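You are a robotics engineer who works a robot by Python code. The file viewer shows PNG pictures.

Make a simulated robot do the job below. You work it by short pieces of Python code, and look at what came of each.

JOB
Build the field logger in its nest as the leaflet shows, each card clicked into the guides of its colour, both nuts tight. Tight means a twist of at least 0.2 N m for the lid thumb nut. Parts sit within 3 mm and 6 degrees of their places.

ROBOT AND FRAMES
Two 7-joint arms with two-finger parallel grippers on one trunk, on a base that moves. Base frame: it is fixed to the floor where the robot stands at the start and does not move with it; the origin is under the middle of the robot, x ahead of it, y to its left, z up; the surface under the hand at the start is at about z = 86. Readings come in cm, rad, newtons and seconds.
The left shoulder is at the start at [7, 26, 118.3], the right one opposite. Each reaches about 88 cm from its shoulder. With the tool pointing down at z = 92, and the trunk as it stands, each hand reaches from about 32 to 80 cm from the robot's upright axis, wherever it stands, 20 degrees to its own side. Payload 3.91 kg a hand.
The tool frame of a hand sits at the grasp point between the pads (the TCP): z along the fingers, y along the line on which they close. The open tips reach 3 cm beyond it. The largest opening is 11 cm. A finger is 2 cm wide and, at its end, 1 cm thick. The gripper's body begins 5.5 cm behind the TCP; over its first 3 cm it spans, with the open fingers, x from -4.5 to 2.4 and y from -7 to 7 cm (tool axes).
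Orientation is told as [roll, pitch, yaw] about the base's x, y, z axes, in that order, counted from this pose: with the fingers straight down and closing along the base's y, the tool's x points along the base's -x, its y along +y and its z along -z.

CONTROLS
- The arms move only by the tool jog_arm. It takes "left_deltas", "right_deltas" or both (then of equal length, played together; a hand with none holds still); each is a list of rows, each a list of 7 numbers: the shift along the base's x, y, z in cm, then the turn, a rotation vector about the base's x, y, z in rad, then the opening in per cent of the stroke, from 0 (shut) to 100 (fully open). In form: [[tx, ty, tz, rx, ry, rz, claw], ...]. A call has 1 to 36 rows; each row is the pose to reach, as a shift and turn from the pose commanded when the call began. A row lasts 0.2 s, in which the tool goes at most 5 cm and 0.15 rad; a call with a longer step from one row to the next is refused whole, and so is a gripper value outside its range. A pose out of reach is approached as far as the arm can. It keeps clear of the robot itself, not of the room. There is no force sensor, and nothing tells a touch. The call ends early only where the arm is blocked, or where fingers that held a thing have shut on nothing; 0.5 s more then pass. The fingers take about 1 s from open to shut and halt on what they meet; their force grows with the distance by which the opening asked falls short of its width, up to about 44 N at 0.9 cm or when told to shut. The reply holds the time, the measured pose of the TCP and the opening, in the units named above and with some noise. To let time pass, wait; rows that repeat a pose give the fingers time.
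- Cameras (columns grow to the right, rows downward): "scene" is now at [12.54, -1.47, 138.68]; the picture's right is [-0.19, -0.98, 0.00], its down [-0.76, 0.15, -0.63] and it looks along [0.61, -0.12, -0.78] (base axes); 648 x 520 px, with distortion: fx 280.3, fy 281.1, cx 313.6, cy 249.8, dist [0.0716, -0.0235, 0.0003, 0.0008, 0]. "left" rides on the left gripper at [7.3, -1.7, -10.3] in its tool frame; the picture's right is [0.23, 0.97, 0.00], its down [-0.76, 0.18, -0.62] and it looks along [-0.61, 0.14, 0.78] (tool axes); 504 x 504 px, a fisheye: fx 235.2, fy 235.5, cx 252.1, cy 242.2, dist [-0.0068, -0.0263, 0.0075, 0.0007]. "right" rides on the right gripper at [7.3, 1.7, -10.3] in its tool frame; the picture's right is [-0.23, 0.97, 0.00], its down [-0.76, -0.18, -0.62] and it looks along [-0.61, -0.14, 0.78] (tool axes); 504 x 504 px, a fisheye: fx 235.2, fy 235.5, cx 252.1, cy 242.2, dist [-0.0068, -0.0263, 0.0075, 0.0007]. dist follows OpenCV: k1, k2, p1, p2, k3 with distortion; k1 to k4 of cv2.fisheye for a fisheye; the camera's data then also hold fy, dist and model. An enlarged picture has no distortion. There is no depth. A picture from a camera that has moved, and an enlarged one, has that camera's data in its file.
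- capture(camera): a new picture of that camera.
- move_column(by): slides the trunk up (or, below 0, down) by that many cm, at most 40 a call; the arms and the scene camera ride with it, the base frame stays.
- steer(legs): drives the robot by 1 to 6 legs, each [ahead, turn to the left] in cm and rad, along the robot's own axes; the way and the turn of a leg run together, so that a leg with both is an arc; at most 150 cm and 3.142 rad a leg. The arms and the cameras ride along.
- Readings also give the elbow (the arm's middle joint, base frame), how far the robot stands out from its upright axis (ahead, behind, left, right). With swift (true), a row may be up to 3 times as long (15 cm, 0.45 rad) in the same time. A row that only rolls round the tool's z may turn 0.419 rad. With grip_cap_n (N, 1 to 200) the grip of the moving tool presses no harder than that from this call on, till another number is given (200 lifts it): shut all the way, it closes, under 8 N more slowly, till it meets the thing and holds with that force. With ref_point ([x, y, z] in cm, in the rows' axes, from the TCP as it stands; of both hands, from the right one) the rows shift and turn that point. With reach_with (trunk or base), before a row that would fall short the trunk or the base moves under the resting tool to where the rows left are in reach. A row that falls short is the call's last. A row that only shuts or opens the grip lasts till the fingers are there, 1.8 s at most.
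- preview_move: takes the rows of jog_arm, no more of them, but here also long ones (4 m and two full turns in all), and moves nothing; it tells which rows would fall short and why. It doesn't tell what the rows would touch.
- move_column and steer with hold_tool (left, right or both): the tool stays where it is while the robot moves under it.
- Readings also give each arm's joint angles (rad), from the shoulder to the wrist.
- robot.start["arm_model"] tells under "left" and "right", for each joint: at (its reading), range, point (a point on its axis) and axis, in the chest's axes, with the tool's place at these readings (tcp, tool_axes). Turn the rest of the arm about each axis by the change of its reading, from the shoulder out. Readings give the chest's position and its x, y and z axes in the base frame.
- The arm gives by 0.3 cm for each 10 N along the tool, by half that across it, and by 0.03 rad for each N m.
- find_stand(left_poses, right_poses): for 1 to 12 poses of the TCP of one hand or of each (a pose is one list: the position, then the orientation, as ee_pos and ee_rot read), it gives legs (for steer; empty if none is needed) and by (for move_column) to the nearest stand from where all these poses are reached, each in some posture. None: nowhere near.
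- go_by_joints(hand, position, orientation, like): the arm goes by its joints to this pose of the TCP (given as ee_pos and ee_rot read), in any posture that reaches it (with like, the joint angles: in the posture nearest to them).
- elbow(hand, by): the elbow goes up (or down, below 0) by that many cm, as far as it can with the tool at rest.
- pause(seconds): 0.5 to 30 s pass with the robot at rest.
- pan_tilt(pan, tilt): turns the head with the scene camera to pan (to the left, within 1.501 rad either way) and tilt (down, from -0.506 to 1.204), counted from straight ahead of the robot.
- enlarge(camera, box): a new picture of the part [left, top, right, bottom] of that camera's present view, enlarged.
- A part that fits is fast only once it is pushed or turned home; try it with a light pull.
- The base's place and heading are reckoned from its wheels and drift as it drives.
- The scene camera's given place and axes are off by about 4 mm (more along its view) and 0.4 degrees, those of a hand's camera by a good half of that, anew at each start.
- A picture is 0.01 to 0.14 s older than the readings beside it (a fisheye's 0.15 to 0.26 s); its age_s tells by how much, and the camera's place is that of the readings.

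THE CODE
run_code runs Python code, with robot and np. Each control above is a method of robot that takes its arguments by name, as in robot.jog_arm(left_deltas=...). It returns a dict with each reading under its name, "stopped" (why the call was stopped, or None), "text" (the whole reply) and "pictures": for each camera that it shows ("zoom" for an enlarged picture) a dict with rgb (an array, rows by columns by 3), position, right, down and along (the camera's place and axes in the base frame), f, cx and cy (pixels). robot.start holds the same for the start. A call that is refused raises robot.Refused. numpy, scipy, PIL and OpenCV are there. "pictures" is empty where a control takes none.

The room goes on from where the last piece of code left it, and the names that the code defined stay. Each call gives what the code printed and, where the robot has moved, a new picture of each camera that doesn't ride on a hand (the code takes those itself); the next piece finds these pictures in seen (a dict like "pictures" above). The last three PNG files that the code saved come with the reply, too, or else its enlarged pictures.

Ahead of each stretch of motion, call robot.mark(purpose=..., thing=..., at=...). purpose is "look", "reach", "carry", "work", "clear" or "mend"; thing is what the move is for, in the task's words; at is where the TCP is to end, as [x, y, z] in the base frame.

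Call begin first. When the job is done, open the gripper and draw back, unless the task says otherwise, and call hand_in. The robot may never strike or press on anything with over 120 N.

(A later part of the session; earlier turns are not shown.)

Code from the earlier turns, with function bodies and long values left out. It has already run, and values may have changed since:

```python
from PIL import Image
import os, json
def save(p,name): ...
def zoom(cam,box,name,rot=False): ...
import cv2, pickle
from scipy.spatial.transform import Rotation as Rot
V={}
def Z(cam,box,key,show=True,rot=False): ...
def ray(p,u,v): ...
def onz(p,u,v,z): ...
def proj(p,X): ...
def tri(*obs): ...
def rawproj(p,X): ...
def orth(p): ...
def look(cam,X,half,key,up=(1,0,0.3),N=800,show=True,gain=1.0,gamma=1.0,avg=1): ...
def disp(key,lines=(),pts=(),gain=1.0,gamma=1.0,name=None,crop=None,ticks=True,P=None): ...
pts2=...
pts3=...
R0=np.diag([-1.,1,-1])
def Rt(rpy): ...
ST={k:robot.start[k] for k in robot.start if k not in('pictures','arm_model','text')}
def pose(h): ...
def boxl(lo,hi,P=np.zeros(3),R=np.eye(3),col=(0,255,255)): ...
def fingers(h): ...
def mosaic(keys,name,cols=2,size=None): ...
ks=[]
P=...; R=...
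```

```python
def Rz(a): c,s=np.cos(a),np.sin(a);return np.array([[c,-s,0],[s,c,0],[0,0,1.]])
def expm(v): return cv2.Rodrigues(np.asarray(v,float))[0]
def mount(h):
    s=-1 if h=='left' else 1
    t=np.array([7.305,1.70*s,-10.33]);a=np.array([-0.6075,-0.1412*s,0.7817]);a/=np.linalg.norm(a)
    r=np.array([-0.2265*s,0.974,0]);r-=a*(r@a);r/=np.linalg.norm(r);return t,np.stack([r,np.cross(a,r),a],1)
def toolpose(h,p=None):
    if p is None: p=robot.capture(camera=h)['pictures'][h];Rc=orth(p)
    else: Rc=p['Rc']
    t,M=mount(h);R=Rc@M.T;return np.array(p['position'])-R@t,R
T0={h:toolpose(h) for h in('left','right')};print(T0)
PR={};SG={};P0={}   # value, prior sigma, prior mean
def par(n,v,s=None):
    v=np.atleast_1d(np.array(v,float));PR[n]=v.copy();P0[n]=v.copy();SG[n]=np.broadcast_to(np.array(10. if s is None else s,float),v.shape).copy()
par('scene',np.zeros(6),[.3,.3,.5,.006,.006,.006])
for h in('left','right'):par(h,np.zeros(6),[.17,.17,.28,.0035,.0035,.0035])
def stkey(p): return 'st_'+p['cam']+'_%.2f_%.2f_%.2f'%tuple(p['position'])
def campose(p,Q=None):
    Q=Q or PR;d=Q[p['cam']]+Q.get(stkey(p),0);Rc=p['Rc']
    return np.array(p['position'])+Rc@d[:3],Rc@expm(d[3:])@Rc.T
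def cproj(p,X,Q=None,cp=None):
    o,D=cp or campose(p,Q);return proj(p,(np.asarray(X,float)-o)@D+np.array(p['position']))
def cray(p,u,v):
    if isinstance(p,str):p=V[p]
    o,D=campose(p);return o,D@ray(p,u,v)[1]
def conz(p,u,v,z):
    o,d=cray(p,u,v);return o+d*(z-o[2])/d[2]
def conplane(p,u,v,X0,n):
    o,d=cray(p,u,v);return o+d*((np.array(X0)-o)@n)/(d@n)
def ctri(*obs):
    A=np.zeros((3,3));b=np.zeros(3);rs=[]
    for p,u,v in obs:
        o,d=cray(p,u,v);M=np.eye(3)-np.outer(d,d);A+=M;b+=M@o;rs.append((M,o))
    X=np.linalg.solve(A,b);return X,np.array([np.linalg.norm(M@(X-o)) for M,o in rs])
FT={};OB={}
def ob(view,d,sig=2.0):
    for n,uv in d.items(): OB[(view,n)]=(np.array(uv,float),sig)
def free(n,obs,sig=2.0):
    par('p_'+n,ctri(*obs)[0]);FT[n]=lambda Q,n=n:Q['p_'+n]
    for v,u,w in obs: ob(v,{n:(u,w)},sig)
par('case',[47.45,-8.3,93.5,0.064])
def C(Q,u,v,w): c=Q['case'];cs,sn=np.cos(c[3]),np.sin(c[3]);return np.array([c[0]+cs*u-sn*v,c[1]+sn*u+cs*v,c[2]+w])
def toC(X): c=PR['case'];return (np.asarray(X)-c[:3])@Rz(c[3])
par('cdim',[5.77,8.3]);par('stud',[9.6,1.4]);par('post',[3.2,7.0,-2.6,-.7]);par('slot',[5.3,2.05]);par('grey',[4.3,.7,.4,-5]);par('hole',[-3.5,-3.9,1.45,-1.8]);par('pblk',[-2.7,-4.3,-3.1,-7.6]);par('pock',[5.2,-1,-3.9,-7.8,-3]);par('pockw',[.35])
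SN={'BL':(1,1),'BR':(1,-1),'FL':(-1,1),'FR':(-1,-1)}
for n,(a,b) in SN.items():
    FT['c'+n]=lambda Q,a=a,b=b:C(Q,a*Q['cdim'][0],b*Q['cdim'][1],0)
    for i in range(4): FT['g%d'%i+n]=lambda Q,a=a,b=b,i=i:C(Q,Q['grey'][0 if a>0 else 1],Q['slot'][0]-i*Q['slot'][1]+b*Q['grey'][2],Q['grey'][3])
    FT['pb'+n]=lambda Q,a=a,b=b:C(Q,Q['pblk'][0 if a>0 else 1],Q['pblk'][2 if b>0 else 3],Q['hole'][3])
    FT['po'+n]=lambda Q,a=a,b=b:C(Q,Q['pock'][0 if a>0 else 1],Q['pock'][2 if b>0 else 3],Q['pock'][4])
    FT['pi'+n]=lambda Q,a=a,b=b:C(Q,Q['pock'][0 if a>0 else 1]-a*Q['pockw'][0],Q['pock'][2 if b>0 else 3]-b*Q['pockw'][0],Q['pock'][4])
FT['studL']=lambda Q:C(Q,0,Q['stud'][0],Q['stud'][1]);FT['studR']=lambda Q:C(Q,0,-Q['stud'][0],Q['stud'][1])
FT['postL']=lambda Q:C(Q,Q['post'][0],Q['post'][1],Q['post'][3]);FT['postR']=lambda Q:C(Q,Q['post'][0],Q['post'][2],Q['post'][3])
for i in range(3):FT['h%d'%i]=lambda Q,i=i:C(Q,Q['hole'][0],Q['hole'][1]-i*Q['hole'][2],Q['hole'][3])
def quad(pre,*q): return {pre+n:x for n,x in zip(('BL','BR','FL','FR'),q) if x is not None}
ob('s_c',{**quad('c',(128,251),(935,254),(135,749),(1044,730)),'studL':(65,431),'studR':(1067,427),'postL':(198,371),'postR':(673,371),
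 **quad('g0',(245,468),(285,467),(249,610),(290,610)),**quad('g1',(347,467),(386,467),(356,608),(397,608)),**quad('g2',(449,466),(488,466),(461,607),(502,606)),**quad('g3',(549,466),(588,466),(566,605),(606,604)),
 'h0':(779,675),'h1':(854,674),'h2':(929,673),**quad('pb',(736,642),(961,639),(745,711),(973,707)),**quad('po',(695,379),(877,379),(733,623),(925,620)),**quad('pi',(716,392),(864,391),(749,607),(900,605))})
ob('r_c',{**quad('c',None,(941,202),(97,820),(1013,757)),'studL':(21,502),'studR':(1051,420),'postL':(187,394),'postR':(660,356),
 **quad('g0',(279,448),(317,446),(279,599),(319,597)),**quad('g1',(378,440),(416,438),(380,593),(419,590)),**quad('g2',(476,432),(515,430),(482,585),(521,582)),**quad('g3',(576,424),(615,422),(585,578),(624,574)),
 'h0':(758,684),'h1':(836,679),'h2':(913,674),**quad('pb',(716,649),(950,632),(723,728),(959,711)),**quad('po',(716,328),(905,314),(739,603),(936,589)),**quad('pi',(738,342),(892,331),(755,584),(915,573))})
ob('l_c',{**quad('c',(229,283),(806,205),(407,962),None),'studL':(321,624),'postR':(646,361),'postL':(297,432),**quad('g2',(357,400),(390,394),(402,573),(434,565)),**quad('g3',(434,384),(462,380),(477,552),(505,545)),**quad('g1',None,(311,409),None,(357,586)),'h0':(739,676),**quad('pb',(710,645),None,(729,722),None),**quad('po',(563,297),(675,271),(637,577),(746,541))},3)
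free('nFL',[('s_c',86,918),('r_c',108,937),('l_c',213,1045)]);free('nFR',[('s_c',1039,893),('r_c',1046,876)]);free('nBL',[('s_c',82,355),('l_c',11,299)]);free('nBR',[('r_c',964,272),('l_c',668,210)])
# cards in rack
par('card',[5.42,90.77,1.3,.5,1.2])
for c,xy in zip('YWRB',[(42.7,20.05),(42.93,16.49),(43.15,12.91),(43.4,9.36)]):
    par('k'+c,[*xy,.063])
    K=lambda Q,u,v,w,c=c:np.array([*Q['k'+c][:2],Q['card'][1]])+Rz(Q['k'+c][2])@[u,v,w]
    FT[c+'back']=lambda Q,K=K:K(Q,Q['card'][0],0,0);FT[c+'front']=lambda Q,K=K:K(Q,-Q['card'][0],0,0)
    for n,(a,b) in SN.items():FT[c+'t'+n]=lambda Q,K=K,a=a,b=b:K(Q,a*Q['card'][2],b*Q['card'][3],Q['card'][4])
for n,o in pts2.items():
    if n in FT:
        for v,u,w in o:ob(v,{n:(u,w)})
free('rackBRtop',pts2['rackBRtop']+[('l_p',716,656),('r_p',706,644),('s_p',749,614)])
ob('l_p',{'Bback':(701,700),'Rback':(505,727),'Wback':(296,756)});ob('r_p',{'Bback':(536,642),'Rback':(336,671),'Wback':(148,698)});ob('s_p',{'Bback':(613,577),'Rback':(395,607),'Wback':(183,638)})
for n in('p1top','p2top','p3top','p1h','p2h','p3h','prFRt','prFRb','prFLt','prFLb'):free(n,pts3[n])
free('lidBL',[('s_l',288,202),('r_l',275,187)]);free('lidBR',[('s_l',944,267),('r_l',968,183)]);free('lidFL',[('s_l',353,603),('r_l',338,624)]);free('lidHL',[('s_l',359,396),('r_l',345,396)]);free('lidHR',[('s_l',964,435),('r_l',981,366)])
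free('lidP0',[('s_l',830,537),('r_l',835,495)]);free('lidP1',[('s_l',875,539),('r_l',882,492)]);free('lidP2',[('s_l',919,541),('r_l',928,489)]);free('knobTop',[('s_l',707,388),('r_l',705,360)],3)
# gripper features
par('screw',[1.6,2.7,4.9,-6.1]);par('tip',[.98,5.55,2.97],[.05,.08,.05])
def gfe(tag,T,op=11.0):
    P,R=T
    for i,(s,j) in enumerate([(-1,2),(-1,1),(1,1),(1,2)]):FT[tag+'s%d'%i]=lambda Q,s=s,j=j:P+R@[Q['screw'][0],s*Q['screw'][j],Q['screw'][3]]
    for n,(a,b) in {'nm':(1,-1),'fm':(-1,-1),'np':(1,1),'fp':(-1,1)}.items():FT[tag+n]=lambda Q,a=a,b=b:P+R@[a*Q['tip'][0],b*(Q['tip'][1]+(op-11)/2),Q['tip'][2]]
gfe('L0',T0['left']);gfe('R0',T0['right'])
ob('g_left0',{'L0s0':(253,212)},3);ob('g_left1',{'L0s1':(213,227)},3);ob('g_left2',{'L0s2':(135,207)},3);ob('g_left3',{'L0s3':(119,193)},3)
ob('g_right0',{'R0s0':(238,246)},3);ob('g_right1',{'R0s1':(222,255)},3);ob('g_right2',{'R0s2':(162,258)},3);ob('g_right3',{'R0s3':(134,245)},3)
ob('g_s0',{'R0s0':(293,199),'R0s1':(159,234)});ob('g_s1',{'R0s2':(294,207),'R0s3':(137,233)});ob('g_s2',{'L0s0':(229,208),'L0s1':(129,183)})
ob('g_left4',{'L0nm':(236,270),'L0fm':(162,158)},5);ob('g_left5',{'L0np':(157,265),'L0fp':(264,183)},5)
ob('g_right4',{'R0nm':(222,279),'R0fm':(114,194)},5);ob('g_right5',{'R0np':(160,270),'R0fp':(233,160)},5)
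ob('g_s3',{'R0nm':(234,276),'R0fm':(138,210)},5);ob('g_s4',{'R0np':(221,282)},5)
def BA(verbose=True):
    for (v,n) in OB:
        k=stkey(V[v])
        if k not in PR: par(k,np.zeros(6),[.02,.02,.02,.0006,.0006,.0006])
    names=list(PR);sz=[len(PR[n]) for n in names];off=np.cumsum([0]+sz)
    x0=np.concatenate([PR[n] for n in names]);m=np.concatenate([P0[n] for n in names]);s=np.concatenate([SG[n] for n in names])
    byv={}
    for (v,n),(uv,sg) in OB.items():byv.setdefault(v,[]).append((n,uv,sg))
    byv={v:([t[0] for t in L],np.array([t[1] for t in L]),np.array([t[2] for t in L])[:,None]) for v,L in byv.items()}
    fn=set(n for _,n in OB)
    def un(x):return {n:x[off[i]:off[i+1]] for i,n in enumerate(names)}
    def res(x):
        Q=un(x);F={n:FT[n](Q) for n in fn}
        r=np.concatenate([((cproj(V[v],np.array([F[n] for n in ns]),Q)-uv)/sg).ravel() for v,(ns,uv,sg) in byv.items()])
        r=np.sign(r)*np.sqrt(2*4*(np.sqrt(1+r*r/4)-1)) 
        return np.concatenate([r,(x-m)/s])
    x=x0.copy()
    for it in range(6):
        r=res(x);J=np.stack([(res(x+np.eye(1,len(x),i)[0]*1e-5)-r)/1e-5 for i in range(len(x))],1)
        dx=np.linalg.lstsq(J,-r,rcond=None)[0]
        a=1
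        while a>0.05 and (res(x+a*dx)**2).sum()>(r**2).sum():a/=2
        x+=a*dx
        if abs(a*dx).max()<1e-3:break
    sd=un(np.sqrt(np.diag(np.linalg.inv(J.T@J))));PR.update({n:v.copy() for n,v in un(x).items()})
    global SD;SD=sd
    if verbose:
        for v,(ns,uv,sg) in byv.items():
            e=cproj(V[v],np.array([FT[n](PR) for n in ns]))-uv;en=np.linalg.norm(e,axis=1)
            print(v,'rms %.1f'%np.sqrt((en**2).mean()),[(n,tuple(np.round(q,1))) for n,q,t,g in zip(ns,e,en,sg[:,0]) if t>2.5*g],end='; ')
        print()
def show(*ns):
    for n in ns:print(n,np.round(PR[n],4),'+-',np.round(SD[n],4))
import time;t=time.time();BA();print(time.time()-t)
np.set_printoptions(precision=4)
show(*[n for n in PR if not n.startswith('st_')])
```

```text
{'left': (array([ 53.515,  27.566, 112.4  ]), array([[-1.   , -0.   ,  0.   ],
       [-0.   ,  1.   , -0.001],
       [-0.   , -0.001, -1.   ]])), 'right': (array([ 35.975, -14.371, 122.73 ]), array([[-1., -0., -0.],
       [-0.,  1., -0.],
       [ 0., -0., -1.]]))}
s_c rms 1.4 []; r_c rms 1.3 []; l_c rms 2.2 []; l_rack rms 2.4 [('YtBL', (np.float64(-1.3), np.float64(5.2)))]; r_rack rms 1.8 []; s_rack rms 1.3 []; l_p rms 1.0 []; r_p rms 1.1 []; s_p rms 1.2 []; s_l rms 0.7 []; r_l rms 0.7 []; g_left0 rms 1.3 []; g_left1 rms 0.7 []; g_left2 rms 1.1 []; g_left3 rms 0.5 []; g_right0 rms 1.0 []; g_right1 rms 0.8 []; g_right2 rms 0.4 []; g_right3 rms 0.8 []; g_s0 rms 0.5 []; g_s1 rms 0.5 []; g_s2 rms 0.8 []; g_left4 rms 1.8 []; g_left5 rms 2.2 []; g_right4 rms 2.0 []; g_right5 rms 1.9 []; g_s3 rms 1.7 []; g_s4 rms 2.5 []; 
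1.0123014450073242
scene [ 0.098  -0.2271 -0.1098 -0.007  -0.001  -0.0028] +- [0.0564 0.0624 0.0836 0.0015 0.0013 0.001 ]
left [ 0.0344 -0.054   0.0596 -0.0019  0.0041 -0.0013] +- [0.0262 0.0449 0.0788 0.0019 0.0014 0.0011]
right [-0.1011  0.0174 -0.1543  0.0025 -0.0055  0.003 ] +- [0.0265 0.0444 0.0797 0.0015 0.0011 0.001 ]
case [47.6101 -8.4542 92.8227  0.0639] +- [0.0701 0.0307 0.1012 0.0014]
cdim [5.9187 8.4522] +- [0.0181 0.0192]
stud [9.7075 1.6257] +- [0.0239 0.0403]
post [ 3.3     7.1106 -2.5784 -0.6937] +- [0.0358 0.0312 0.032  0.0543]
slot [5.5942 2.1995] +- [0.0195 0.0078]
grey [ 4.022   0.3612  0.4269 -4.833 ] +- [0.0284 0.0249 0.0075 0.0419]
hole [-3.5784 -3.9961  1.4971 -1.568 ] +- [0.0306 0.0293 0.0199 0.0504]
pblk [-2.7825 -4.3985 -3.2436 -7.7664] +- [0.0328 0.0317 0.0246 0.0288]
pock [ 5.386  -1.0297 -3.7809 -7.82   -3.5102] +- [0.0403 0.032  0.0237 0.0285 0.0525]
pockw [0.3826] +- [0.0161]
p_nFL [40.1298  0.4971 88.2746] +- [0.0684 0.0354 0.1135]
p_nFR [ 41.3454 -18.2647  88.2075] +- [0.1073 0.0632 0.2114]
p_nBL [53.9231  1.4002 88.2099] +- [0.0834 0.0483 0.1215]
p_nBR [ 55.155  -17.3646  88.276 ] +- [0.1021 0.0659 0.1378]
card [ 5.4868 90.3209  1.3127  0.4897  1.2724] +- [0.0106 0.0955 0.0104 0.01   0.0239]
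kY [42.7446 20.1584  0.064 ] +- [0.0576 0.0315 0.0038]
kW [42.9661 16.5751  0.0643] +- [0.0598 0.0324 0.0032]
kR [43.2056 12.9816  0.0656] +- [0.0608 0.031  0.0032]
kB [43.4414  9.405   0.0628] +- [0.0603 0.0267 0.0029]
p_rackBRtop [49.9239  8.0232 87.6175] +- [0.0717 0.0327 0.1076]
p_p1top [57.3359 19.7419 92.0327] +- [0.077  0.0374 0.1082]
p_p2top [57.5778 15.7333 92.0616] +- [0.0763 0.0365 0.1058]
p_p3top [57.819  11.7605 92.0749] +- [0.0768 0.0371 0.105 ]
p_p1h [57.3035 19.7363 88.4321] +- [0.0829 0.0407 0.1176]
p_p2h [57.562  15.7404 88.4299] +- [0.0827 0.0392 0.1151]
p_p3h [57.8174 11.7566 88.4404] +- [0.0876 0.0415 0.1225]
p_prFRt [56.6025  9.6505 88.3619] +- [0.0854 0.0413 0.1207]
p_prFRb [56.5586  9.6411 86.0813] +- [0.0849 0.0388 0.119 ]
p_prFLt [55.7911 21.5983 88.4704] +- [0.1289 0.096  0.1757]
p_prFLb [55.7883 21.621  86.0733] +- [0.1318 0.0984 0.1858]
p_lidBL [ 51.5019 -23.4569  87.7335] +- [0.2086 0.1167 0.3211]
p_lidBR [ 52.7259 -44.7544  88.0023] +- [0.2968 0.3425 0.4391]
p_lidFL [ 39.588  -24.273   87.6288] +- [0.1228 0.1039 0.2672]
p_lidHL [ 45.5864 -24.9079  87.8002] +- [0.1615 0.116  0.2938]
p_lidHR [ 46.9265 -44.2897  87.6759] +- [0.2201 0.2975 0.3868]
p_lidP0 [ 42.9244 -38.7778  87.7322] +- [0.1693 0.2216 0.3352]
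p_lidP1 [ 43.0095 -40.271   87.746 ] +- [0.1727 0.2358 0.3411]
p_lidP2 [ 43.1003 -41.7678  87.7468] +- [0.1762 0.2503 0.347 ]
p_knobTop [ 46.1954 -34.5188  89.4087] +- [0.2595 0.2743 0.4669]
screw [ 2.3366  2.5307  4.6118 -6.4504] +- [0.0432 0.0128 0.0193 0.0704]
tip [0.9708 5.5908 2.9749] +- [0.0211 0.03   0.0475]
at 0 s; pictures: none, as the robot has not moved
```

```python
np.set_printoptions(precision=3)
CMD={h:[T0[h][0].copy(),np.eye(3),100.] for h in T0}   # position, rotation rel. to the down pose, claw
def prev(h,poses):
    rows=[[*(np.array(p[:3])-CMD[h][0]),0,0,p[3]-Rot.from_matrix(CMD[h][1]).as_euler('xyz')[2],CMD[h][2]] for p in poses]
    r=robot.preview_move(**{h+'_deltas':[[float(x) for x in r] for r in rows]});print(r['text']);return r
A=0.064
for i in range(4):print(C(PR,0,PR['slot'][0]-i*2.2,0))
r=prev('left',[(50,18,114,A),(42.7,20.1,100,A),(42.7,20.1,93.5,A),(42.7,20.1,102,A),(47.4,-5,102,A),(47.4,-5,94,A)])
print(r.keys())
r=prev('left',[(50,18,114,-.8),(43,13,100,A-1.57),(43,13,93.5,A-1.57),(43,13,102,A-1.57),(47.4,-9,102,A-1.57),(47.4,-9,94,A-1.57)])
r=prev('right',[(40,0,110,A),(42.7,20.1,100,A),(42.7,20.1,93.5,A),(42.7,20.1,102,A),(47.4,-5,102,A),(47.4,-5,94,A)])
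```

```text
[47.253 -2.871 92.823]
[47.393 -5.067 92.823]
[47.534 -7.262 92.823]
[47.674 -9.458 92.823]
left hand would fall short: row 2, 3, 4, 5, 6 (row 2: joint 5, 7 at its end (1 is at the shoulder); short by 13.1 cm and 0.0 rad; another posture of the arm reaches the last pose; with reach_with the robot looks for a place from which the rows are in reach)
dict_keys(['stopped', 'text', 'left hand would fall short', 'pictures'])
left hand would fall short: row 5 (row 5: the arm would meet the other arm; short by 2.1 cm and 0.0 rad; another posture of the arm reaches the last pose; with reach_with the robot looks for a place from which the rows are in reach)
right hand would fall short: row 2, 3, 4, 5 (row 2: the arm would meet the robot's body; short by 6.9 cm and 0.0 rad; another posture of the arm reaches the last pose; with reach_with the robot looks for a place from which the rows are in reach)
at 0 s; pictures: scene
```

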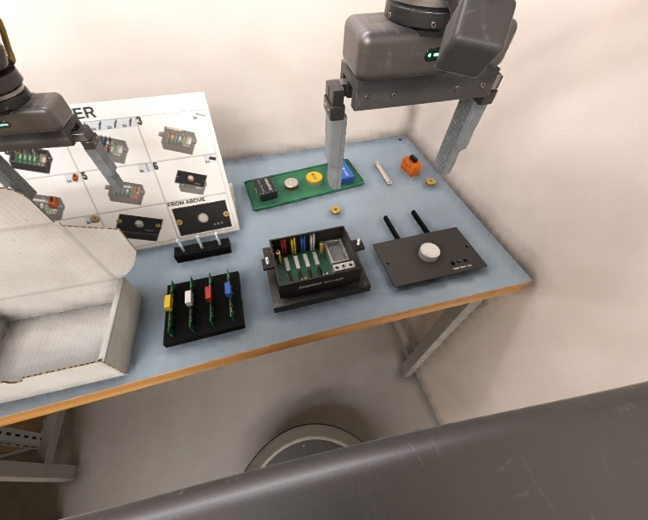

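```python
AM=robot.start['arm_model']
def FK(h,q,chest=np.array([0.09,0,118.27])):
    m=AM[h];R=np.eye(3);t=np.zeros(3);pts=[];axs=[]
    for i in range(7):
        p=np.array(m['point'][i]);a=np.array(m['axis'][i]);a=a/np.linalg.norm(a)
        pts.append(R@p+t+chest);axs.append(R@a)
        Ri=expm(a*(q[i]-m['at'][i]));t=t+R@(p-Ri@p);R=R@Ri
    return R@np.array(m['tcp'])+t+chest,R@np.array(m['tool_axes']).T,np.array(pts),np.array(axs)
def IK(h,P,R,q0,dz=0,fix=None,lim=True):
    q=np.array(q0,float);rg=np.array(AM[h]['range']);ch=np.array([0.09,0,118.27+dz])
    for it in range(60):
        p,r,pts,axs=FK(h,q,ch)
        e=np.r_[(P-p)/30,cv2.Rodrigues(R@r.T)[0].ravel()]
        if np.linalg.norm(e)<1e-3:return q,pts
        J=np.r_[np.cross(axs,p-pts).T/30,axs.T]
        if fix is not None:J[:,fix]=0
        d=J.T@np.linalg.solve(J@J.T+1e-3*np.eye(6),e);d*=min(1,.4/abs(d).max());q=q+d
        if lim:q[:6]=np.clip(q[:6],rg[:6,0],rg[:6,1])
    return None,None
rng=np.random.default_rng(0)
def sols(h,P,yaw,dz=0,n=40):
    rg=np.array(AM[h]['range']);out=[]
    for i in range(n):
        q0=np.clip(np.array(AM[h]['at'])+rng.normal(0,.7,7),rg[:,0],rg[:,1])
        q,pts=IK(h,np.array(P,float),Rz(yaw)@R0,q0,dz)
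        if q is not None:out.append(np.r_[q,pts[3]])
    out=np.array(out)
    return out[np.argsort(out[:,6])] if len(out) else out
for dz in(0,12,24):
  for P in[(42.7,20.1,93.5),(47.4,-5,94),(57.3,19.7,94),(44.3,-14,96)]:
    o=sols('left',P,A,dz,25);print(dz,P,len(o))
    if len(o):print(o[[0,len(o)//2,-1]])
```

```text
0 (42.7, 20.1, 93.5) 24
[[  1.705   0.557  -1.688   2.201  -1.466   0.065   3.276  40.565  43.392 122.433]
 [  1.943   0.494  -2.052   2.21   -1.142   0.091   3.291  39.833  41.529 129.55 ]
 [  2.228   0.253  -2.566   2.22   -0.598   0.12    3.326  37.997  33.835 138.86 ]]
0 (47.4, -5, 94) 24
[[  1.697  -0.124  -1.67    1.49   -1.466   0.134   3.249  43.976  18.257 122.65 ]
 [  1.855  -0.15   -1.906   1.551  -1.197   0.288   3.344  42.843  17.445 127.672]
 [  2.183  -0.339  -2.426   1.649  -0.465   0.503   3.654  37.068  11.513 136.48 ]]
0 (57.3, 19.7, 94) 25
[[  1.707   0.407  -1.738   1.504  -1.466   0.132   2.728  42.765  38.173 122.657]
 [  1.874   0.363  -2.06    1.565  -1.194   0.286   2.822  42.19   36.871 127.76 ]
 [  2.1     0.187  -2.566   1.643  -0.66    0.462   3.041  40.747  31.376 134.963]]
0 (44.3, -14, 96) 17
[[  1.756  -0.372  -1.667   1.263  -1.466   0.214   3.273  40.669   9.381 124.266]
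 [  1.845  -0.378  -1.796   1.314  -1.316   0.329   3.34   40.033   9.243 126.856]
 [  1.967  -0.4    -1.965   1.377  -1.088   0.46    3.452  38.643   8.628 130.208]]
12 (42.7, 20.1, 93.5) 25
[[  1.366   0.547  -1.668   2.038  -1.466  -0.247   3.121  40.224  43.058 123.106]
 [  1.616   0.481  -2.062   2.061  -1.132  -0.179   3.165  41.908  41.096 130.381]
 [  1.884   0.248  -2.566   2.084  -0.625  -0.111   3.251  43.155  33.668 139.254]]
12 (47.4, -5, 94) 24
[[  1.418  -0.138  -1.699   1.343  -1.432  -0.123  -3.166  43.631  17.751 124.255]
 [  1.586  -0.179  -1.98    1.417  -1.165   0.077   3.244  43.813  16.482 129.627]
 [  1.827  -0.329  -2.4     1.508  -0.667   0.292   3.505  41.636  11.812 136.981]]
12 (57.3, 19.7, 94) 25
[[  1.528   0.375  -1.864   1.407  -1.259   0.01   -3.609  43.296  37.098 127.829]
 [  1.61    0.348  -2.035   1.439  -1.128   0.094   2.739  43.615  36.293 130.327]
 [  1.824   0.183  -2.544   1.521  -0.653   0.289   2.986  44.035  31.189 137.213]]
12 (44.3, -14, 96) 5
[[  1.435  -0.386  -1.677   1.117  -1.466  -0.089   3.14   40.601   8.893 125.39 ]
 [  1.436  -0.386  -1.677   1.117  -1.466  -0.088   3.141  40.602   8.893 125.392]
 [  1.525  -0.397  -1.825   1.172  -1.337   0.052   3.215  40.734   8.615 127.954]]
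24 (42.7, 20.1, 93.5) 24
[[  1.24    0.489  -1.914   1.775  -1.131  -0.384  -3.397  39.62   41.209 130.001]
 [  1.344   0.444  -2.1     1.792  -0.993  -0.33    2.94   41.142  39.835 132.833]
 [  1.568   0.236  -2.566   1.827  -0.59   -0.217   3.111  44.242  33.228 139.562]]
24 (47.4, -5, 94) 24
[[  1.03   -0.169  -1.417   0.966  -1.44   -0.572   2.69   38.842  16.606 123.75 ]
 [  1.347  -0.242  -2.123   1.144  -1.031  -0.003   3.082  41.912  14.384 132.68 ]
 [  1.49   -0.347  -2.453   1.226  -0.728   0.184   3.327  41.67   11.276 137.083]]
24 (57.3, 19.7, 94) 23
[[  1.417   0.246  -2.191   1.197  -0.903   0.082  -3.62   43.668  32.768 134.783]
 [  1.394   0.26   -2.129   1.186  -0.947   0.053   2.628  43.444  33.174 134.104]
 [  1.539   0.138  -2.551   1.262  -0.603   0.224   2.895  44.685  29.487 138.5  ]]
24 (44.3, -14, 96) 0
at 0 s; pictures: none, as the robot has not moved
```

```python
look('scene',[76,-40,87.5],11,'s_r',gamma=0.8,N=1100)
look('right',[74,-40,87.5],11,'r_r',gamma=0.8,N=1100)
look('left',[76,-40,87.5],11,'l_r',gamma=0.8,N=1100,up=(0,0,1))
for n in('flapTip','flapLow','flapRoot'):print(n,ctri(*pts3[n]))
```

```text
flapTip (array([ 48.382,  22.502, 105.502]), array([0.021, 0.051, 0.055]))
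flapLow (array([ 48.238,  22.448, 100.125]), array([0.1  , 0.088, 0.09 ]))
flapRoot (array([ 48.136,  28.885, 108.523]), array([0.024, 0.018, 0.035]))
at 0 s; pictures: s_r.png, r_r.png, l_r.png
```

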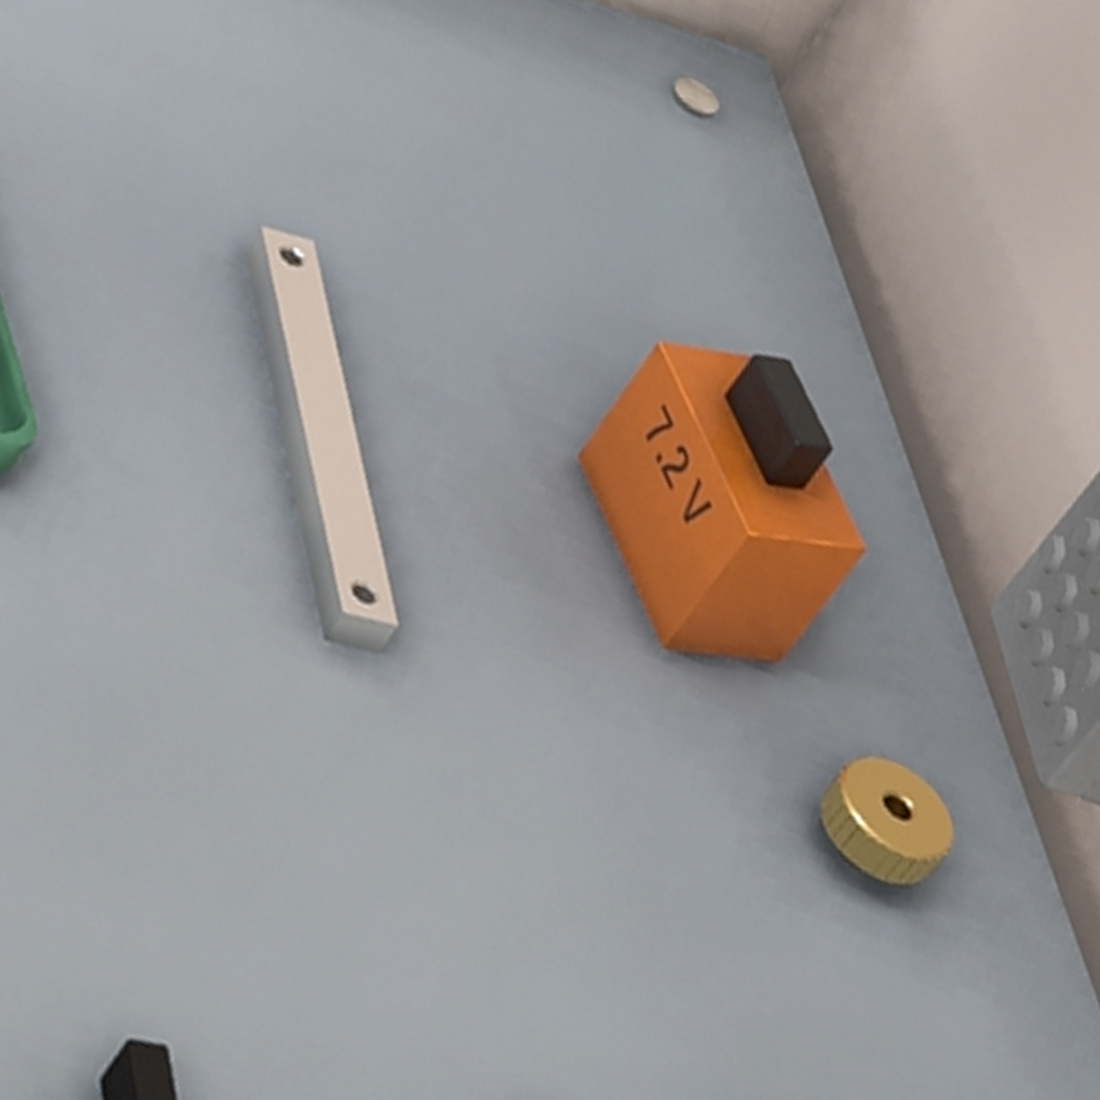

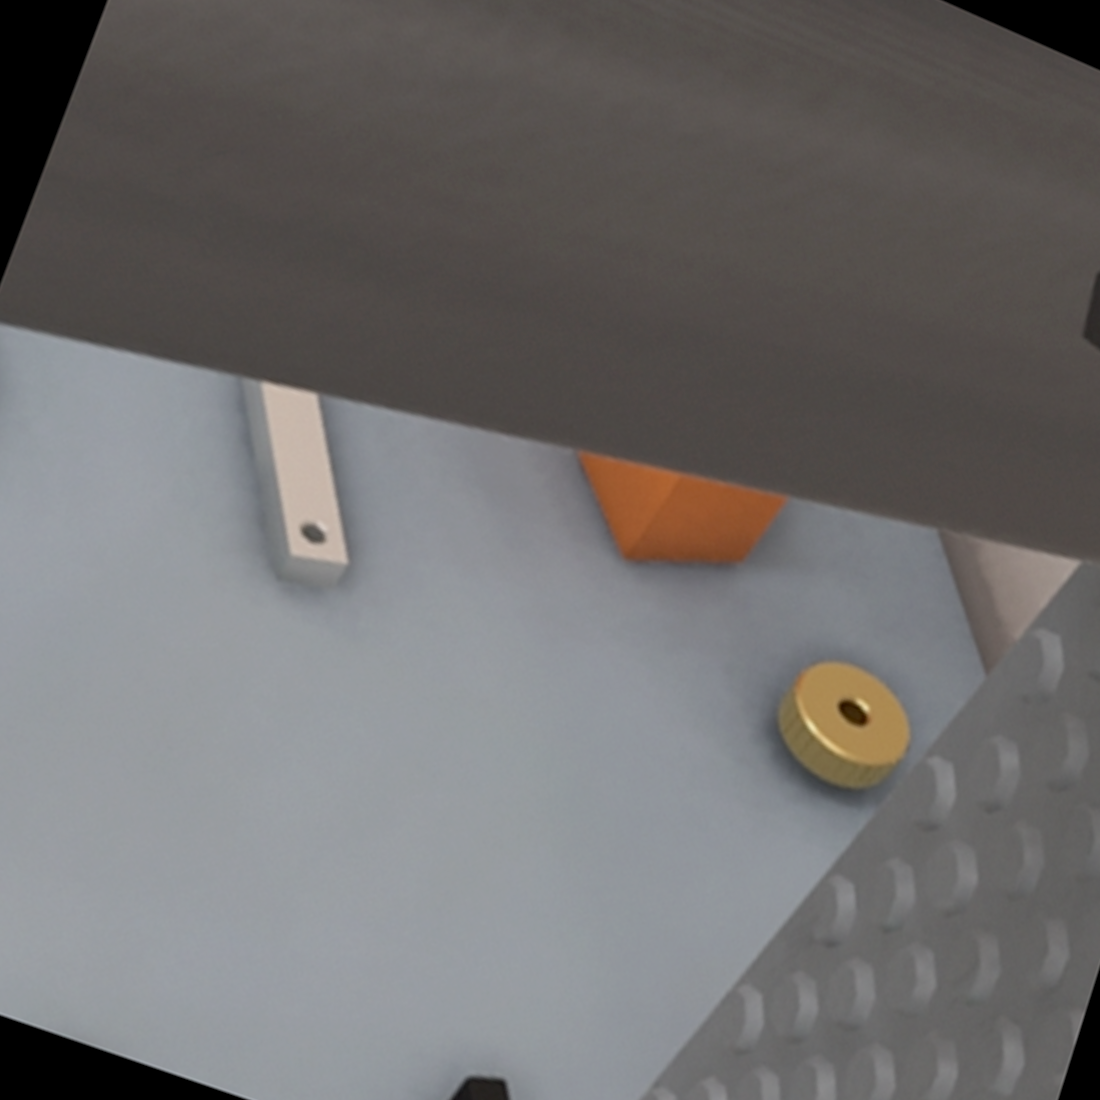

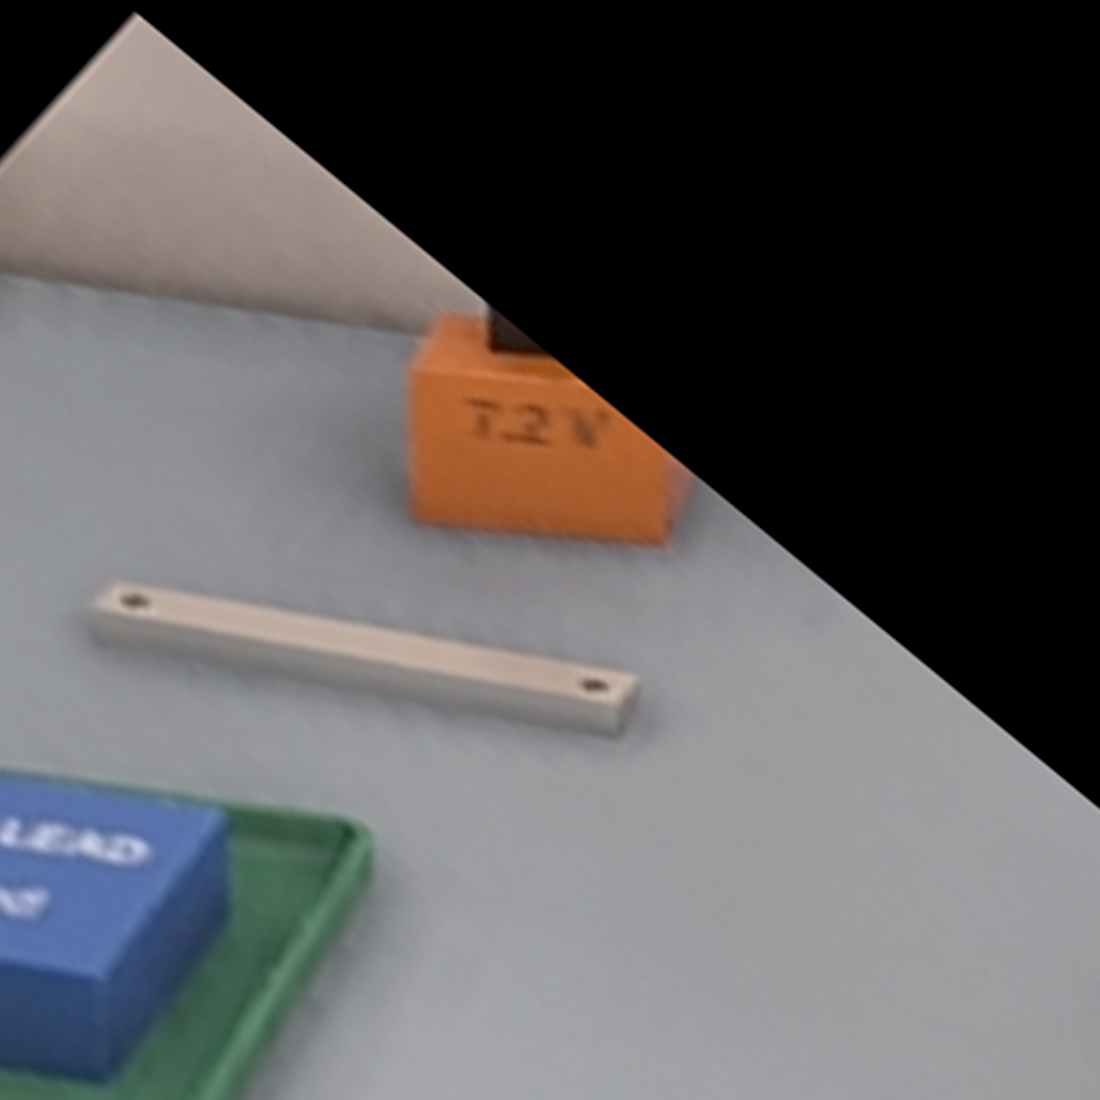

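```python
pts4={'barH0':[('s_r',364,593),('r_r',315,532),('l_r',594,685)],'barH1':[('s_r',292,255),('l_r',135,600)],
'batFLb':[('s_r',667,649),('r_r',626,560),('l_r',667,545)],'batBLb':[('s_r',580,456),('l_r',414,522)],'batBLt':[('s_r',660,343),('l_r',412,368)],'batFRb':[('s_r',779,660),('r_r',743,563)],'nutB':[('s_r',898,806),('r_r',853,711)]}
for n,o in pts4.items():print(n,ctri(*o))
for n,uv,z in[('nutB',(898,806),87.1),('tblcorner',(769,62),86.05),('tbledge',(1100,1010),86.05),('batFLt',(750,537),90),('batFRt',(865,548),90),('barFL',(343,612),86.85),('barFR',(399,626),86.85),('barFLb',(325,637),86.05)]:print(n,conz('s_r',*uv,z))
print('nutA',conz('s_c',885,66,87.1))
for dz in(0,-6,-12):
  for P in[(76.5,-34.5,89.3),(76,-43.5,93),(69,-45,89.3),(66,-18,89.3)]:
    o=sols('right',P,0,dz,10);print(dz,P,len(o))
    if len(o):print(o[[0,-1]])
```

```text
barH0 (array([ 73.487, -35.644,  86.826]), array([0.011, 0.005, 0.006]))
barH1 (array([ 83.178, -35.121,  86.865]), array([0.014, 0.014]))
batFLb (array([ 75.159, -43.113,  86.137]), array([0.052, 0.032, 0.023]))
batBLb (array([ 80.445, -41.974,  86.128]), array([0.034, 0.034]))
batBLt (array([ 80.39 , -41.937,  89.639]), array([0.002, 0.002]))
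batFRb (array([ 75.344, -45.656,  86.565]), array([0.016, 0.016]))
nutB (array([ 70.684, -46.759,  87.71 ]), array([0.028, 0.028]))
nutB [ 71.365 -47.324  87.1  ]
tblcorner [ 97.876 -50.251  86.05 ]
tbledge [ 68.219 -52.124  86.05 ]
batFLt [ 74.627 -42.766  90.   ]
batFRt [ 75.367 -45.636  90.   ]
barFL [ 72.767 -35.099  86.85 ]
barFR [ 72.817 -36.318  86.85 ]
barFLb [ 72.841 -35.123  86.05 ]
nutA [ 65.396 -17.745  87.1  ]
0 (76.5, -34.5, 89.3) 0
0 (76, -43.5, 93) 0
0 (69, -45, 89.3) 0
0 (66, -18, 89.3) 10
[[  1.613   0.144  -1.842   0.829  -1.402   0.21   -4.015  44.948 -28.499 119.062]
 [  1.856   0.052  -2.566   1.121  -0.732   0.644  -3.503  44.146 -26.308 126.455]]
-6 (76.5, -34.5, 89.3) 0
-6 (76, -43.5, 93) 0
-6 (69, -45, 89.3) 0
-6 (66, -18, 89.3) 10
[[  1.723   0.145  -1.861   0.858  -1.466   0.289  -4.005  44.638 -28.534 117.162]
 [  1.971   0.054  -2.566   1.159  -0.764   0.722  -3.506  42.965 -26.402 124.646]]
-12 (76.5, -34.5, 89.3) 0
-12 (76, -43.5, 93) 0
-12 (69, -45, 89.3) 0
-12 (66, -18, 89.3) 10
[[  1.9     0.112  -2.099   0.925  -1.378   0.552 -10.216  43.443 -27.589 117.053]
 [  1.993   0.089  -2.346   1.056  -1.115   0.717  -3.744  42.523 -27.171 119.819]]
at 0 s; pictures: none, as the robot has not moved
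```

```python
look('scene',[35,-30,0],60,'s_floor',gamma=0.7,N=1000,up=(1,0,0))
look('right',[25,-30,0],70,'r_floor',gamma=0.7,N=1000,up=(1,0,0))
look('scene',[98,-50,90],20,'s_corner',gamma=1,N=800,up=(0,0,1))
```

```text
at 0 s; pictures: s_floor.png, r_floor.png, s_corner.png
```

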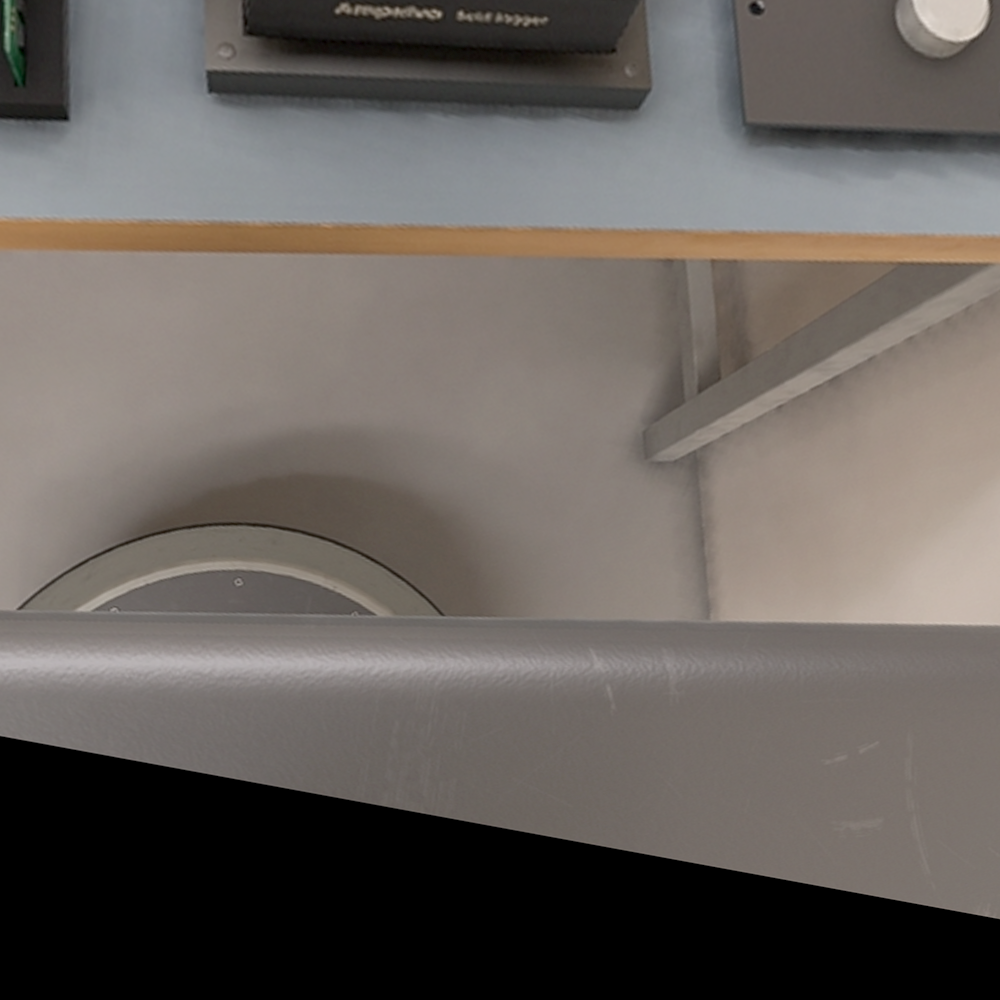

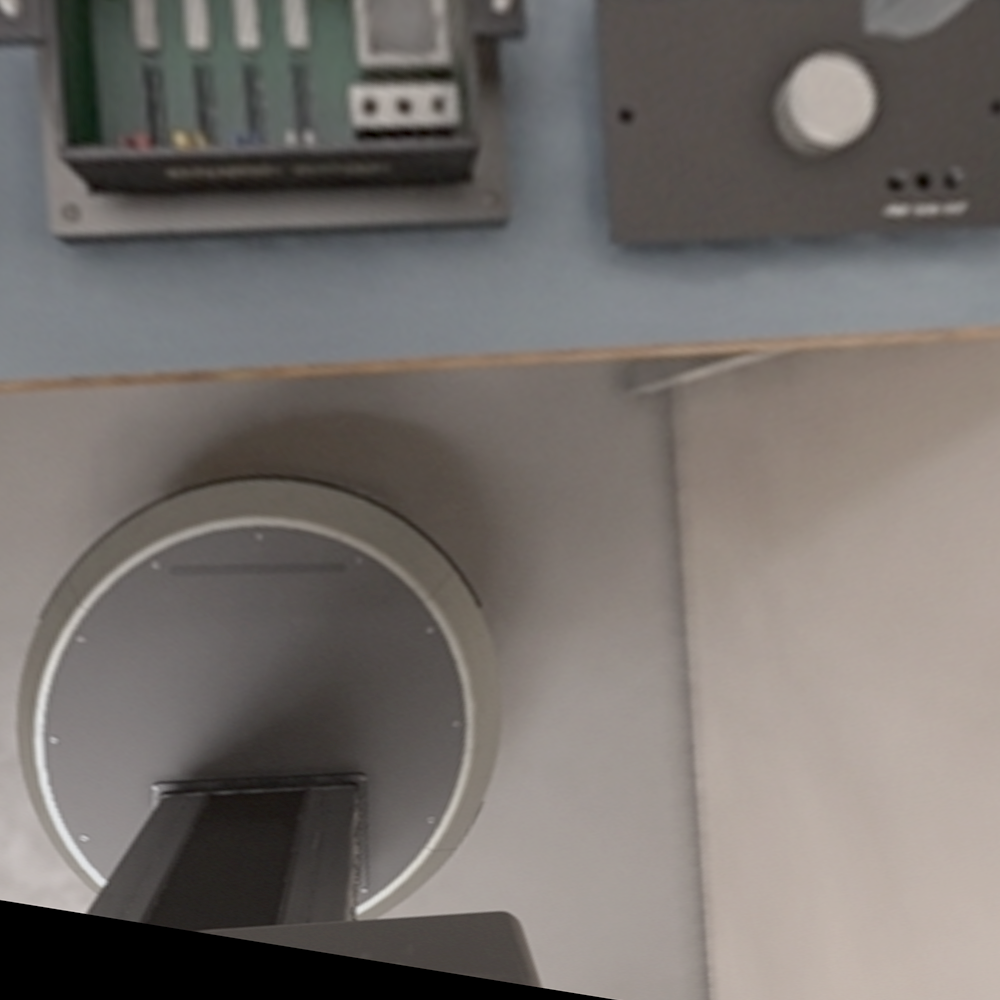

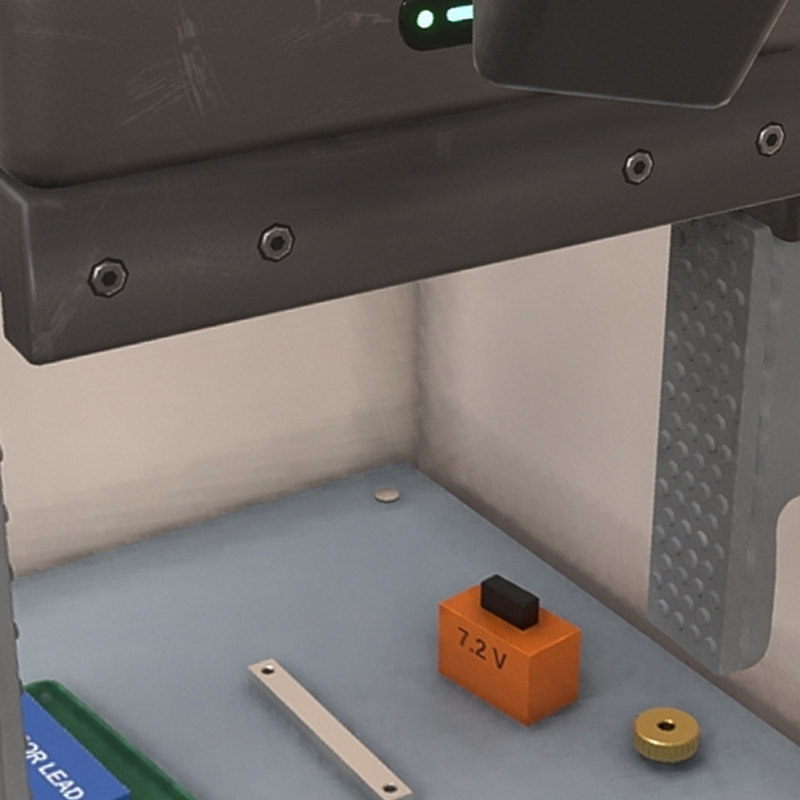

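```python
for v,u,w in[('s_floor',697,460),('s_floor',711,610),('r_floor',668,400),('r_floor',690,700),('r_floor',708,990),('s_floor',660,460)]:print(conz(v,u,w,0))
print('edge',conz('s_floor',0,217,86.05),conz('s_floor',990,236,86.05))
for dx in(0,14):
  for P in[(78.3,-35.4,89.3),(78,-44,93),(71.3,-47.3,89.3),(65.4,-17.7,89.3),(46.2,-34.5,91),(46.2,-34.5,101),(47.6,-8.4,97),(47,1.2,96.3),(48.2,-18.1,96.3),(57.3,19.7,94),(44.5,-15.6,96)]:
    o=sols('right',np.array(P)-[dx,0,0],0,0,12);print(dx,P,len(o))
    if len(o):
        o[:,6]=(o[:,6]+2*np.pi)%(2*np.pi)-2*np.pi
        o=o[np.argsort(o[:,2])];print(o[[0,-1]])
print(robot.find_stand(right_poses=[[78.3,-35.4,89.3,0,0,0],[78,-44,93,0,0,0.2],[71.3,-47.3,89.3,0,0,-1]]))
```

```text
[ 40.114 -55.111   0.   ]
[ 21.439 -56.522   0.   ]
[ 38.456 -54.65    0.   ]
[ -4.883 -57.941   0.   ]
[-47.822 -60.706   0.   ]
[ 39.912 -50.257   0.   ]
edge [32.502  9.833 86.05 ] [ 35.569 -38.263  86.05 ]
0 (78.3, -35.4, 89.3) 0
0 (78, -44, 93) 0
0 (71.3, -47.3, 89.3) 0
0 (65.4, -17.7, 89.3) 12
[[  1.869   0.055  -2.566   1.16   -0.719   0.626  -3.478  44.038 -26.425 126.924]
 [  1.578   0.162  -1.717   0.842  -1.466   0.102  -4.028  44.912 -29.104 118.098]]
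0 (46.2, -34.5, 91) 11
[[  2.094   0.725  -2.466   2.046  -0.937   0.119  -3.53   33.911 -49.681 130.978]
 [  1.661   0.898  -1.73    2.009  -1.466   0.013  -3.605  32.988 -53.704 120.125]]
0 (46.2, -34.5, 101) 11
[[  2.399   0.668  -2.566   2.078  -0.93    0.358  -3.506  29.774 -48.15  139.168]
 [ -0.678   2.566   0.41    2.086  -0.757   0.378  -3.48   29.617 -45.597 141.732]]
0 (47.6, -8.4, 97) 11
[[  2.128   0.102  -2.225   1.914  -0.848   0.343  -2.96   40.223 -27.442 136.729]
 [  1.772   0.231  -1.669   1.851  -1.466   0.174  -3.093  43.915 -31.691 125.479]]
0 (47, 1.2, 96.3) 12
[[  2.089  -0.122  -2.16    1.735  -0.849   0.41   -2.86   40.275 -18.878 135.25 ]
 [  1.751  -0.019  -1.659   1.641  -1.466   0.173  -3.052  44.284 -22.223 124.782]]
0 (48.2, -18.1, 96.3) 12
[[  2.237   0.223  -2.511   2.016  -0.647   0.31   -3.091  37.939 -32.622 139.376]
 [  1.772   0.477  -1.703   1.958  -1.466   0.151  -3.235  41.475 -40.655 124.887]]
0 (57.3, 19.7, 94) 0
0 (44.5, -15.6, 96) 9
[[  2.297   0.112  -2.566   2.133  -0.505   0.248  -2.94   37.044 -28.586 141.442]
 [  1.759   0.43   -1.671   2.094  -1.466   0.137  -3.049  42.178 -38.997 124.646]]
14 (78.3, -35.4, 89.3) 10
[[  1.881   0.388  -2.566   1.196  -0.814   0.562  -3.828  41.819 -38.789 126.705]
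 [  1.58    0.503  -1.71    0.936  -1.466   0.086  -4.276  41.706 -41.571 118.162]]
14 (78, -44, 93) 9
[[  1.919   0.502  -2.566   1.08   -0.939   0.635  -4.081  39.891 -42.768 127.435]
 [  1.685   0.576  -1.867   0.811  -1.466   0.23   -4.479  40.308 -44.139 121.19 ]]
14 (71.3, -47.3, 89.3) 11
[[  1.965   0.704  -2.566   1.38   -0.893   0.421  -4.04   35.711 -49.221 127.386]
 [  1.71    0.829  -1.96    1.265  -1.325   0.175  -4.273  34.631 -51.996 120.963]]
14 (65.4, -17.7, 89.3) 12
[[  2.058   0.168  -2.565   1.851  -0.601   0.253  -3.154  41.505 -30.707 133.572]
 [  1.586   0.438  -1.681   1.756  -1.466  -0.005  -3.396  42.647 -39.277 118.483]]
14 (46.2, -34.5, 91) 0
14 (46.2, -34.5, 101) 0
14 (47.6, -8.4, 97) 12
[[  2.523  -0.259  -2.566   2.381  -0.142   0.108  -2.546  30.154 -14.701 146.218]
 [  1.762   0.172  -1.55    2.401  -1.466   0.166  -2.473  44.183 -29.455 125.517]]
14 (47, 1.2, 96.3) 12
[[  2.381  -0.3    -2.234   2.181  -0.436   0.23   -2.377  32.866 -12.499 142.637]
 [  1.749  -0.087  -1.563   2.151  -1.466   0.144  -2.466  43.904 -19.643 124.923]]
14 (48.2, -18.1, 96.3) 2
[[  2.378   0.122  -2.566   2.502  -0.467   0.001  -2.772  35.048 -28.975 143.776]
 [  2.261   0.264  -2.345   2.51   -0.731   0.024  -2.727  37.048 -33.779 140.249]]
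14 (57.3, 19.7, 94) 0
14 (44.5, -15.6, 96) 0
{'stopped': None, 'text': 'legs: [[22.5, 0.0]]\nby: 0.0', 'legs': [[22.5, 0.0]], 'by': 0.0, 'pictures': {}}
at 0 s; pictures: scene
```

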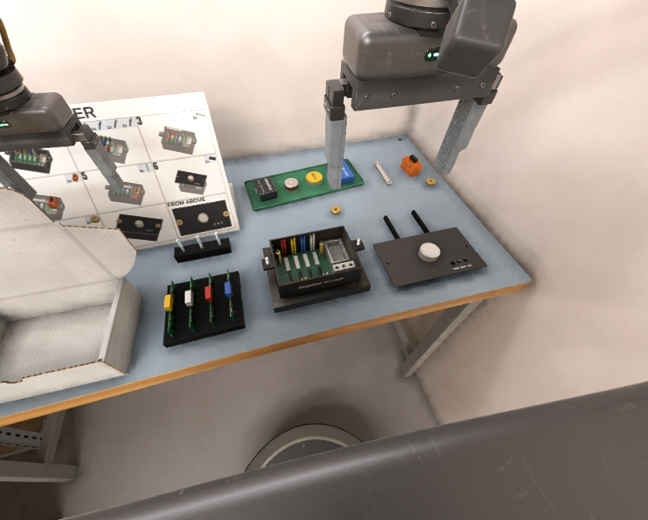

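```python
S={h:np.r_[T0[h][0],0,0,0,100.] for h in T0}  # commanded x,y,z,tiltx,tilty,yaw,claw
def Rs(s): return expm([s[3],s[4],0])@Rz(s[5])
def W(p,yaw,claw,tilt=(0,0)): return np.r_[p,tilt,yaw,claw].astype(float)
def path(s0,wps,v=3.5,w=0.135,blend=0.35,n=None,ease=2.0):
    P=[np.array(s0,float)]+[np.array(x,float) for x in wps]
    D=[P[0]]
    for i in range(1,len(P)-1):
        b=blend[i-1] if np.ndim(blend) else None
        l0=np.linalg.norm((P[i]-P[i-1])[:3])+1e-9;l1=np.linalg.norm((P[i+1]-P[i])[:3])+1e-9
        f0,f1=(blend,blend) if b is None else (min(.5,b/l0),min(.5,b/l1))
        a=P[i]+(P[i-1]-P[i])*f0;c=P[i]+(P[i+1]-P[i])*f1
        D+=[(1-t)**2*a+2*t*(1-t)*P[i]+t*t*c for t in np.linspace(0,1,12)]
    D=np.array(D+[P[-1]]);d=np.diff(D,axis=0)
    c=np.maximum.reduce([np.linalg.norm(d[:,:3],axis=1)/v,np.linalg.norm(d[:,3:6],axis=1)/w,abs(d[:,6])/20])+1e-9
    T=np.r_[0,np.cumsum(c)]
    N=n or int(np.ceil(T[-1]+ease))
    k=np.arange(N)+.5;sp=np.minimum(1,np.minimum(k,N-k)/max(ease,1e-6));u=np.cumsum(sp)/sp.sum()*T[-1]
    return np.stack([np.interp(u,T,D[:,j]) for j in range(7)],1)
def torows(h,Ss):
    rows=[];last=np.zeros(3)
    for s in Ss:
        rv=Rot.from_matrix(Rs(s)@Rs(S[h]).T).as_rotvec();a=np.linalg.norm(rv)
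        if a>1e-6:
            rv=min([rv*(1+2*np.pi*k/a) for k in(-2,-1,0,1)],key=lambda x:np.linalg.norm(x-last))
        last=rv;rows.append([round(float(x),5) for x in(*(s[:3]-S[h][:3]),*rv,s[6])])
    return rows
LOG=[]
def meas(h):
    P,R=toolpose(h);E=R@R0.T;z=E[:,2];tv=np.cross([0,0,1],z);n=np.linalg.norm(tv);tv=tv/max(n,1e-12)*np.arcsin(n)
    Y=expm(tv).T@E;yaw=np.arctan2(Y[1,0],Y[0,0]);yaw+=2*np.pi*round((S[h][5]-yaw)/2/np.pi)
    return np.r_[P,tv[:2],yaw]
def upd(r):
    ST.update({k:v for k,v in r.items() if k not in('pictures','text')})
def run(left=None,right=None,quiet=False,**kw):
    a={}
    if left is not None:a['left_deltas']=torows('left',left)
    if right is not None:a['right_deltas']=torows('right',right)
    r=robot.jog_arm(**a,**kw);upd(r)
    for h,x in(('left',left),('right',right)):
        if x is None:continue
        S[h]=np.array(x[-1],float);m=meas(h);LOG.append((h,S[h].copy(),m,dict(ST)))
        if not quiet:print(h,'t=%.1f'%ST['clock'],'n',len(x),'at',m,'err',m-S[h][:6],'rd',ST[h+'_ee_pos'],'open',ST[h+'_opening'],'\n   q',ST[h+'_joint angles'],'elb',ST[h+'_elbow'],'out',ST['stands out'],'chest',ST['chest position'])
    extra=[k for k in r if k not in robot.start]
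    if r['stopped'] or extra:print('!!',r['stopped'],r['text'])
    return r
def pv(left=None,right=None):
    a={}
    if left is not None:a['left_deltas']=torows('left',left)
    if right is not None:a['right_deltas']=torows('right',right)
    print(robot.preview_move(**a)['text'])
def mark(p,t,at):robot.mark(purpose=p,thing=t,at=[round(float(x),2) for x in at[:3]])
YL=A-np.pi/2
pr_=path(S['right'],[W((50,-21,118),-1.7,50),W((61,-26,108),A-np.pi,28)])
pl_=path(S['left'],[W((51,16.5,111.5),-.6,50),W((42.97,16.575,103),-1.35,36),W((42.97,16.575,95.8),YL,36)],n=len(pr_))
print(len(pr_));pv(pl_,pr_)
ext=[W((43,16.6,93.5),YL,30),W((43,16.6,103),YL,30),W((47.7,-9.5,103),YL,30),W((47.7,-9.5,94),YL,30),W((47.7,-9.5,103),YL,30),W((42.7,19.6,93.5),YL,30,(.17,0)),W((57.3,19.7,103),YL,30),W((44.5,-15.7,101),YL,30),W((44.5,-15.7,95),YL,30)]
pv(np.r_[pl_[1::2],ext],np.r_[pr_[1::2],[pr_[-1]]*len(ext)])
```

```text
25
every row is in reach
left hand would fall short: row 20, 21 (row 20: the arm would meet the robot's body; short by 2.2 cm and 0.0 rad; no clear posture reaches the last pose from here; it does with the tool turned by [-0.262, -0.017, 0.0] rad about the base axes; with reach_with the robot looks for a place from which the rows are in reach)
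at 0 s; pictures: scene
```

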